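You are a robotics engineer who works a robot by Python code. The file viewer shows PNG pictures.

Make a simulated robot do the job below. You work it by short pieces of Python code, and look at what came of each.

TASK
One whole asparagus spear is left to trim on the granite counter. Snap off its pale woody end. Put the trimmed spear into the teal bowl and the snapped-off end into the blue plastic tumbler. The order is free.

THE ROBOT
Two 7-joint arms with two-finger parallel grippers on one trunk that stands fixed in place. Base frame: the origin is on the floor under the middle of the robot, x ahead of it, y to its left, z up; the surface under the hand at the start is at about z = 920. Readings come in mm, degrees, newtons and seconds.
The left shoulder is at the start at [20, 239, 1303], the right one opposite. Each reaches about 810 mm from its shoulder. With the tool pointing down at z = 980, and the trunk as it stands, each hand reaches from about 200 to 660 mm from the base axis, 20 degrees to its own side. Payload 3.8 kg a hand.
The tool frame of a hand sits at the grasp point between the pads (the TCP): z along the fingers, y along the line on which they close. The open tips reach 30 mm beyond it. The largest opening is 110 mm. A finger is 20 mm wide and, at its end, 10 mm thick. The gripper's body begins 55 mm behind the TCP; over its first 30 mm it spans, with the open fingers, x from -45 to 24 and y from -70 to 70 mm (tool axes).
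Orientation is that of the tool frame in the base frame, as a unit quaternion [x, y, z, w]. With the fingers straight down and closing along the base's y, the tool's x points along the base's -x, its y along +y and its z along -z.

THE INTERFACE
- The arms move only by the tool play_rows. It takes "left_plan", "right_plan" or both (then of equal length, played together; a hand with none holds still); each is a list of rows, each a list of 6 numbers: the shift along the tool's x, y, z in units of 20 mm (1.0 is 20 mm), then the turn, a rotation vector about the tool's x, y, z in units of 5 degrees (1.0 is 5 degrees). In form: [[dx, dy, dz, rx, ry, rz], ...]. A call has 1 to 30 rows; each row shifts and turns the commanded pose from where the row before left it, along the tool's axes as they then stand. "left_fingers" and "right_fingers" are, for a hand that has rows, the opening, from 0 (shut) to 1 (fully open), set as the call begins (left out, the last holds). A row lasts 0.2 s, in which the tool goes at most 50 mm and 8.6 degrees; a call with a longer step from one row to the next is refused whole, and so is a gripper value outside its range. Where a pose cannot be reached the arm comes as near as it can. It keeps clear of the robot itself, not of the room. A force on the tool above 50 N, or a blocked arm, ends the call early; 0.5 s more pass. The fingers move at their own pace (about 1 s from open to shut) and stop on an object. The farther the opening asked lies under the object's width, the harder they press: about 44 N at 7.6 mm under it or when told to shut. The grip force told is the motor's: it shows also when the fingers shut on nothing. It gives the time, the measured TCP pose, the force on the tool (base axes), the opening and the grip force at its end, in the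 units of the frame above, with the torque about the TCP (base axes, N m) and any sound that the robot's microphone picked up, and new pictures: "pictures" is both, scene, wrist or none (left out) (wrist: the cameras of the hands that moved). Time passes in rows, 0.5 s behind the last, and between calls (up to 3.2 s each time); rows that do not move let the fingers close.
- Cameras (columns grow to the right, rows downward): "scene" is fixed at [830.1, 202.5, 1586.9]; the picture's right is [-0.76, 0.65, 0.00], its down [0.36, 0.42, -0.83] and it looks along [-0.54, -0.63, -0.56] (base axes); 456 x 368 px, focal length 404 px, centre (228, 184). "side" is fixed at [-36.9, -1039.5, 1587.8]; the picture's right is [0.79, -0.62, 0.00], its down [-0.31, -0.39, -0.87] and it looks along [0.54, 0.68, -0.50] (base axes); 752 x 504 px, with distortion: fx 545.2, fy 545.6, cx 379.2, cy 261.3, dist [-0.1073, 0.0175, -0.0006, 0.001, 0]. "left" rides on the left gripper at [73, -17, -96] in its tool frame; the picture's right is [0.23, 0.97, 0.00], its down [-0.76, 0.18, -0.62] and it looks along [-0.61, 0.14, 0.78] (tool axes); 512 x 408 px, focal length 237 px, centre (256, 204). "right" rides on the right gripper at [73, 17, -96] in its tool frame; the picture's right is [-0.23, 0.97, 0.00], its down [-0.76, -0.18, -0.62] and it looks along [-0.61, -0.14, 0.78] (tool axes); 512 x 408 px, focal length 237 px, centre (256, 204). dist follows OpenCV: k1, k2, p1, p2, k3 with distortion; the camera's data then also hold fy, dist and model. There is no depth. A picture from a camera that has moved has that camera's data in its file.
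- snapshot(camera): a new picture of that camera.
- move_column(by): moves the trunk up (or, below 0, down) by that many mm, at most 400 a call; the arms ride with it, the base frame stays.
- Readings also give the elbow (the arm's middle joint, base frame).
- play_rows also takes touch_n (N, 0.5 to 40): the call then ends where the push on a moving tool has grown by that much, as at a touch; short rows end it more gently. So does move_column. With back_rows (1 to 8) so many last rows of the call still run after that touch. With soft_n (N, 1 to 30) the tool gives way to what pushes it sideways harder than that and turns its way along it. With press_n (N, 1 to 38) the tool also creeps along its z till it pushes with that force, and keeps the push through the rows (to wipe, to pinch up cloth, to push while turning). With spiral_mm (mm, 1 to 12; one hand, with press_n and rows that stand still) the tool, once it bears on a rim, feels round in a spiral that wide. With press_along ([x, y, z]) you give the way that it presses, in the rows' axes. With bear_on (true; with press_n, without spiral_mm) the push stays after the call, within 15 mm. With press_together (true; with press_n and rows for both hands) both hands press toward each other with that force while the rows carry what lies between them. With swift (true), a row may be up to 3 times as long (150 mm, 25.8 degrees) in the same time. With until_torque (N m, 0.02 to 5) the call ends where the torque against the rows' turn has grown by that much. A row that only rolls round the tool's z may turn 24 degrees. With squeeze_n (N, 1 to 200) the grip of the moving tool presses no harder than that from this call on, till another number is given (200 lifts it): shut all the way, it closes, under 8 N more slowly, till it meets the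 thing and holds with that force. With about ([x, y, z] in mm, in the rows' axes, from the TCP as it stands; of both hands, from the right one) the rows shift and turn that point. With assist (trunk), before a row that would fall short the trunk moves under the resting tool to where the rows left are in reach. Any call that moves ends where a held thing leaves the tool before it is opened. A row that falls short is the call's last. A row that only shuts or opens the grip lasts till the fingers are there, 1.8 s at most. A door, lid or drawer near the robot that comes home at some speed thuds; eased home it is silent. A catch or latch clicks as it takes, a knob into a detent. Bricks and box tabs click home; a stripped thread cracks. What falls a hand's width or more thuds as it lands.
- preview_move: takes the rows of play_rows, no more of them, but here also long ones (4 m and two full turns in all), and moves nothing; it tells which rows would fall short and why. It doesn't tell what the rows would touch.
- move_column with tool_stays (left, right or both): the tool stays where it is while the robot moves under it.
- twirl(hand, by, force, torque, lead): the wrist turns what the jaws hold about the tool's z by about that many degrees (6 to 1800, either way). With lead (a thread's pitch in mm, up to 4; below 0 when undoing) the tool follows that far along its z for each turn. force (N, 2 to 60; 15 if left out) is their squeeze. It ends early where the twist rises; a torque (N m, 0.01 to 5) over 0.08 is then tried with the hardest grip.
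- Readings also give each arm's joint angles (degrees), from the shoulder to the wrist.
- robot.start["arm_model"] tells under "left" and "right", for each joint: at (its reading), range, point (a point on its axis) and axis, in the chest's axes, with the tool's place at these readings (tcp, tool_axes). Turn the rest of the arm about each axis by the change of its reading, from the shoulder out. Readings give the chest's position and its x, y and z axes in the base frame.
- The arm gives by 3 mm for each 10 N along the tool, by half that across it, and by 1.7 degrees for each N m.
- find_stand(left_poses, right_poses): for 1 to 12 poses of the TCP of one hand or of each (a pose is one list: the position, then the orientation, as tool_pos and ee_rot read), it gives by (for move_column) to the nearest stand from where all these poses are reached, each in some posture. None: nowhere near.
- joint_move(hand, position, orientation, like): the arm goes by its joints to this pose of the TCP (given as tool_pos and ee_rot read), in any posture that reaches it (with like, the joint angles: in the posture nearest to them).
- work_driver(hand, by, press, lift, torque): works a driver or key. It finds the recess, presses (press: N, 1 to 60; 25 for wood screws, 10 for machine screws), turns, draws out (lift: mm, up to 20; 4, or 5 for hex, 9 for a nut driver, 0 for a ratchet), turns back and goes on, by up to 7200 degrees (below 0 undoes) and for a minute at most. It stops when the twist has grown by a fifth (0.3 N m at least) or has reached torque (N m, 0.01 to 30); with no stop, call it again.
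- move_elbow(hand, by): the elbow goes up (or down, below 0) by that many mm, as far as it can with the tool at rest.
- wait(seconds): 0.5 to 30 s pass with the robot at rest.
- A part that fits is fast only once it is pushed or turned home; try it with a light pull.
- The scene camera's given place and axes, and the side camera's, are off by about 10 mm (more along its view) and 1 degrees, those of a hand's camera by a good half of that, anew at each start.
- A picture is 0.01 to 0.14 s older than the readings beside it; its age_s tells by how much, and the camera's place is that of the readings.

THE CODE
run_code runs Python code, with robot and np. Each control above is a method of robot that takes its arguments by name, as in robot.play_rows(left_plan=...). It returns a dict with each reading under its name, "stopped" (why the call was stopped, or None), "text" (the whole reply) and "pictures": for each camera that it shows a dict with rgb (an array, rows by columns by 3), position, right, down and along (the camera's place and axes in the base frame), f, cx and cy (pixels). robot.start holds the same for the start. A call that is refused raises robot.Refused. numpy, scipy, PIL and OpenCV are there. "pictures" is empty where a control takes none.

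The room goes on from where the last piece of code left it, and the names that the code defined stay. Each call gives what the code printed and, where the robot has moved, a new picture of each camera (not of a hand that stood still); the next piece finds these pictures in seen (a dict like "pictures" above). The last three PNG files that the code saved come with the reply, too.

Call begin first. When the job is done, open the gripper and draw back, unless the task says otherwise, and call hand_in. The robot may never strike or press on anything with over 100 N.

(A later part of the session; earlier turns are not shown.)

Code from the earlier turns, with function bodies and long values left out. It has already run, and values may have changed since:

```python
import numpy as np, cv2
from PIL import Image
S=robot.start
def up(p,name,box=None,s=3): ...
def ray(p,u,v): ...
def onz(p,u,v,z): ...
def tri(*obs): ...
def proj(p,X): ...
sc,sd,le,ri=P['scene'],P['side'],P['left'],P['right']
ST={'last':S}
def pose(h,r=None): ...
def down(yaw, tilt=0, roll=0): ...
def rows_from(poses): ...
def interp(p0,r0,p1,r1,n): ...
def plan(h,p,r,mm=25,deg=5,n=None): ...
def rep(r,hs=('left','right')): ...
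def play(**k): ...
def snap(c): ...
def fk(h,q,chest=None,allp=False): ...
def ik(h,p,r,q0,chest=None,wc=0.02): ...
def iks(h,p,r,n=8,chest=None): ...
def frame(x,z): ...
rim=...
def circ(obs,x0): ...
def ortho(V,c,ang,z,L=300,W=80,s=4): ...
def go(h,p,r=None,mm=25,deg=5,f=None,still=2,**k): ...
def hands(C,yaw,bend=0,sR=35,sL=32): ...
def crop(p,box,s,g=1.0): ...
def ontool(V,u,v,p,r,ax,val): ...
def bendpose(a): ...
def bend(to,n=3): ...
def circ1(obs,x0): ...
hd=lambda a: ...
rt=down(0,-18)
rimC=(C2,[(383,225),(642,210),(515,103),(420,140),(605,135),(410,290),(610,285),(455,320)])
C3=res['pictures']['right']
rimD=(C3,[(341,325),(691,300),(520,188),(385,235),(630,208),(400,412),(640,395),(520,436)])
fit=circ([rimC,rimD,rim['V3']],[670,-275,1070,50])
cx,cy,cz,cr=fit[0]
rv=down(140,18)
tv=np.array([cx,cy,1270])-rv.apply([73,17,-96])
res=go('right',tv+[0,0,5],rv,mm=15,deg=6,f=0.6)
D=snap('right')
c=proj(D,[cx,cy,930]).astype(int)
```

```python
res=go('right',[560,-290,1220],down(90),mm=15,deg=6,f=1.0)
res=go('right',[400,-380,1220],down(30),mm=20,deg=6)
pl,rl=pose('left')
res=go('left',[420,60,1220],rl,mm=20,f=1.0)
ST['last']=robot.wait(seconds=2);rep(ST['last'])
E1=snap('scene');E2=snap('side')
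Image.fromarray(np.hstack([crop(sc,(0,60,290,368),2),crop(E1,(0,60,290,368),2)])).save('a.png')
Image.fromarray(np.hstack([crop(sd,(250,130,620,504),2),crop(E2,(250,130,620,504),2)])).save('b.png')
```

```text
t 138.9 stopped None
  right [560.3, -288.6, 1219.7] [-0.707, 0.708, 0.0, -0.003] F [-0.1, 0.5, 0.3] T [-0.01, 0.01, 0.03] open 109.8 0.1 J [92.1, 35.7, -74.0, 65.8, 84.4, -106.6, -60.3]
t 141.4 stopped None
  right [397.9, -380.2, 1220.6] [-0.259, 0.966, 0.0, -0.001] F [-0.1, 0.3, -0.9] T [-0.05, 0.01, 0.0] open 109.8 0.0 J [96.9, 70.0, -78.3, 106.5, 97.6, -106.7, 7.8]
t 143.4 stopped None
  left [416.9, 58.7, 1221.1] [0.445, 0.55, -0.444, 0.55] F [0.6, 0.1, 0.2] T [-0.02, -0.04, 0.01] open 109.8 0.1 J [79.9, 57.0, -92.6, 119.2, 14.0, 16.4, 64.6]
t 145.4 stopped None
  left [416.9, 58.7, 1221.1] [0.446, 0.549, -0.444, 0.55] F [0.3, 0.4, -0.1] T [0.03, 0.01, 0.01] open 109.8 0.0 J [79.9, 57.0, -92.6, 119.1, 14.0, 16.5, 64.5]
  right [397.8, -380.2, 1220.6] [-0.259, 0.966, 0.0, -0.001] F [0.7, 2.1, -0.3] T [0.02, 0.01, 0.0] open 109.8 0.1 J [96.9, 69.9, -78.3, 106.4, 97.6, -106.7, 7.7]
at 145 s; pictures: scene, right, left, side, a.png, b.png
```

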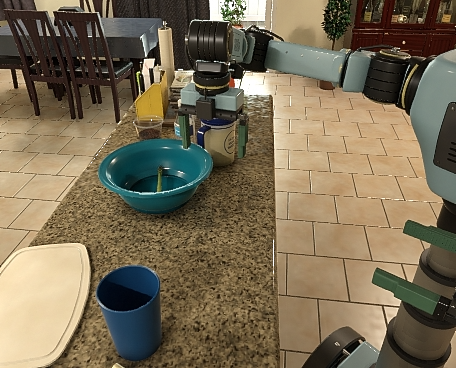

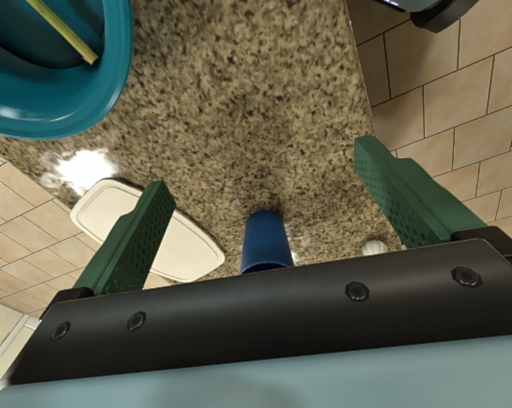

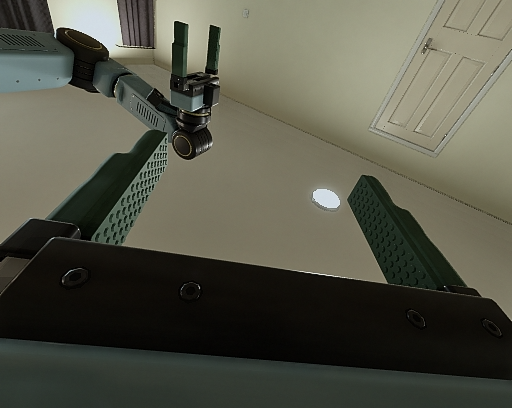

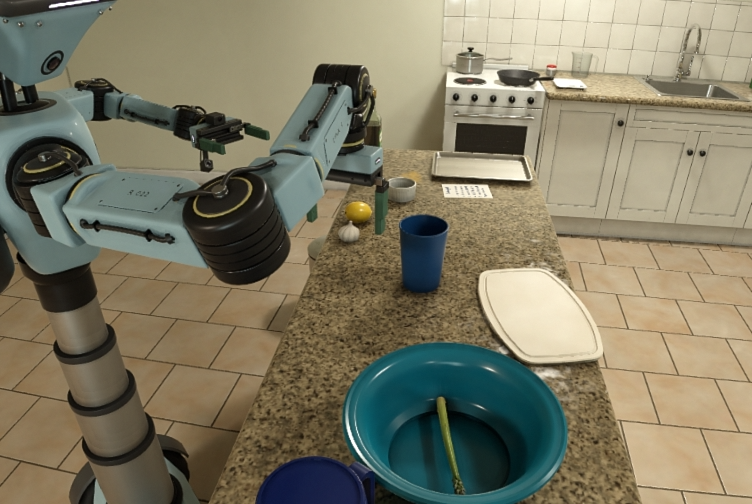

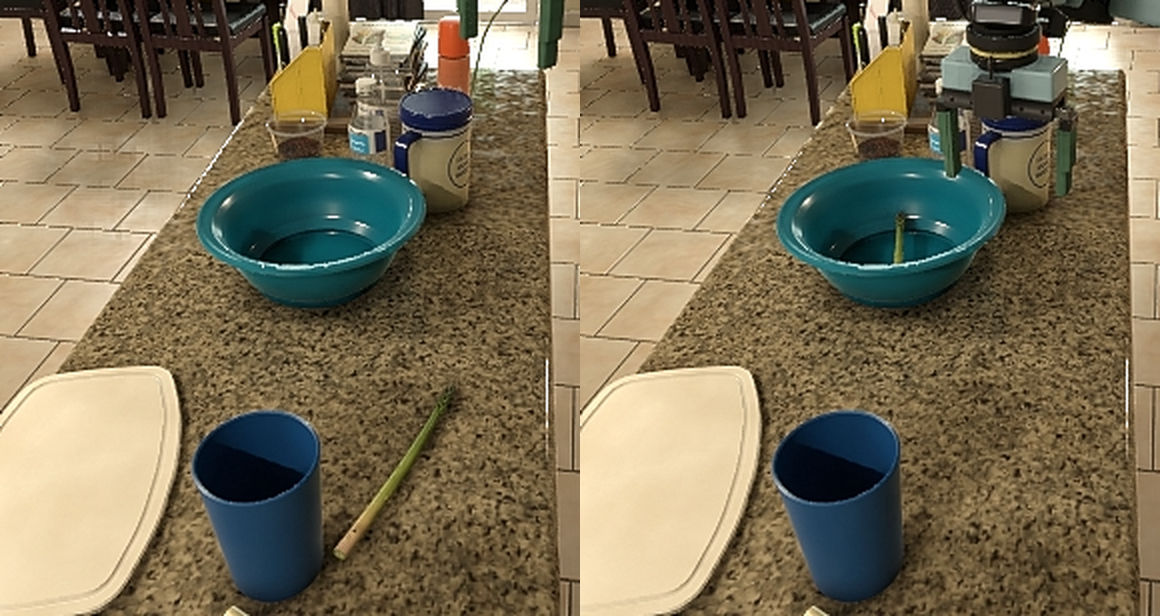

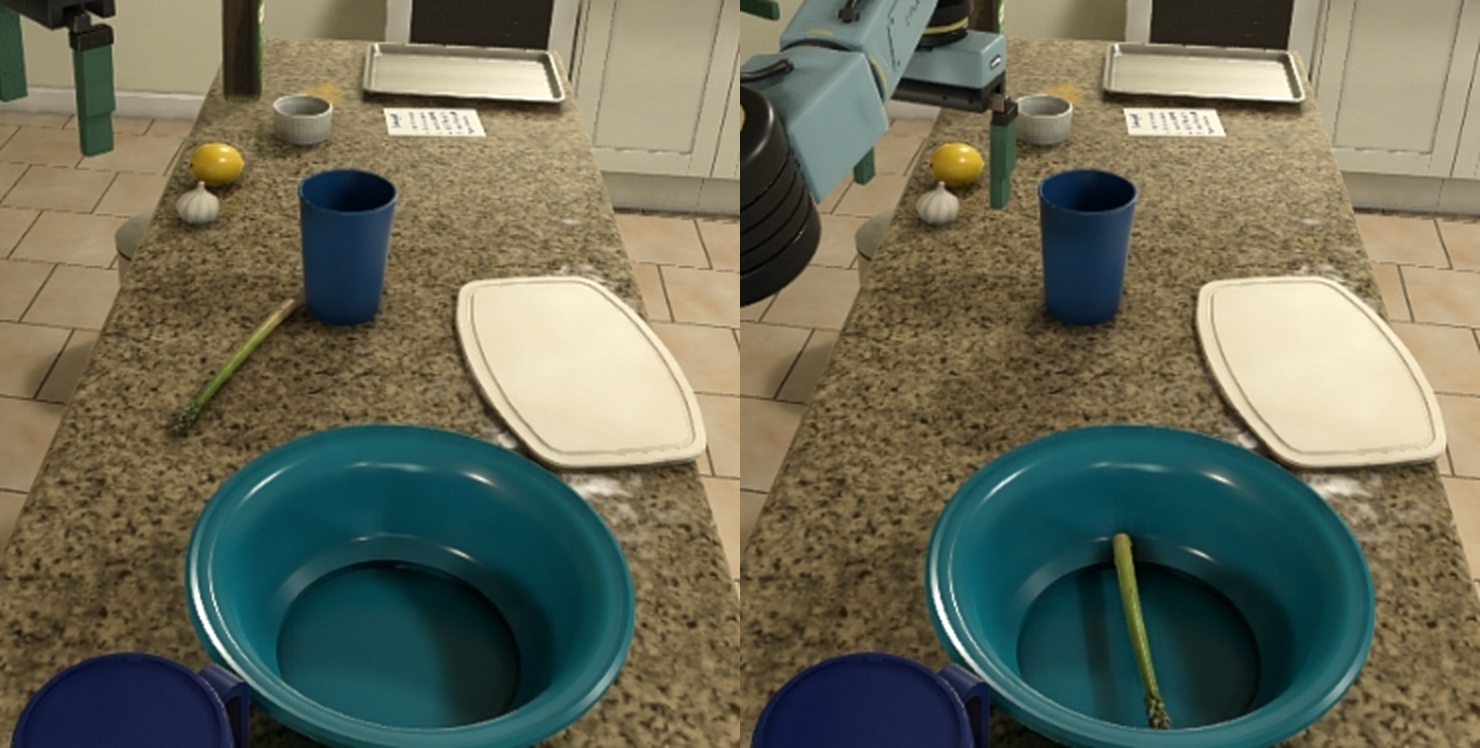

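Request:
hand_in()

```text
Handed in.
```

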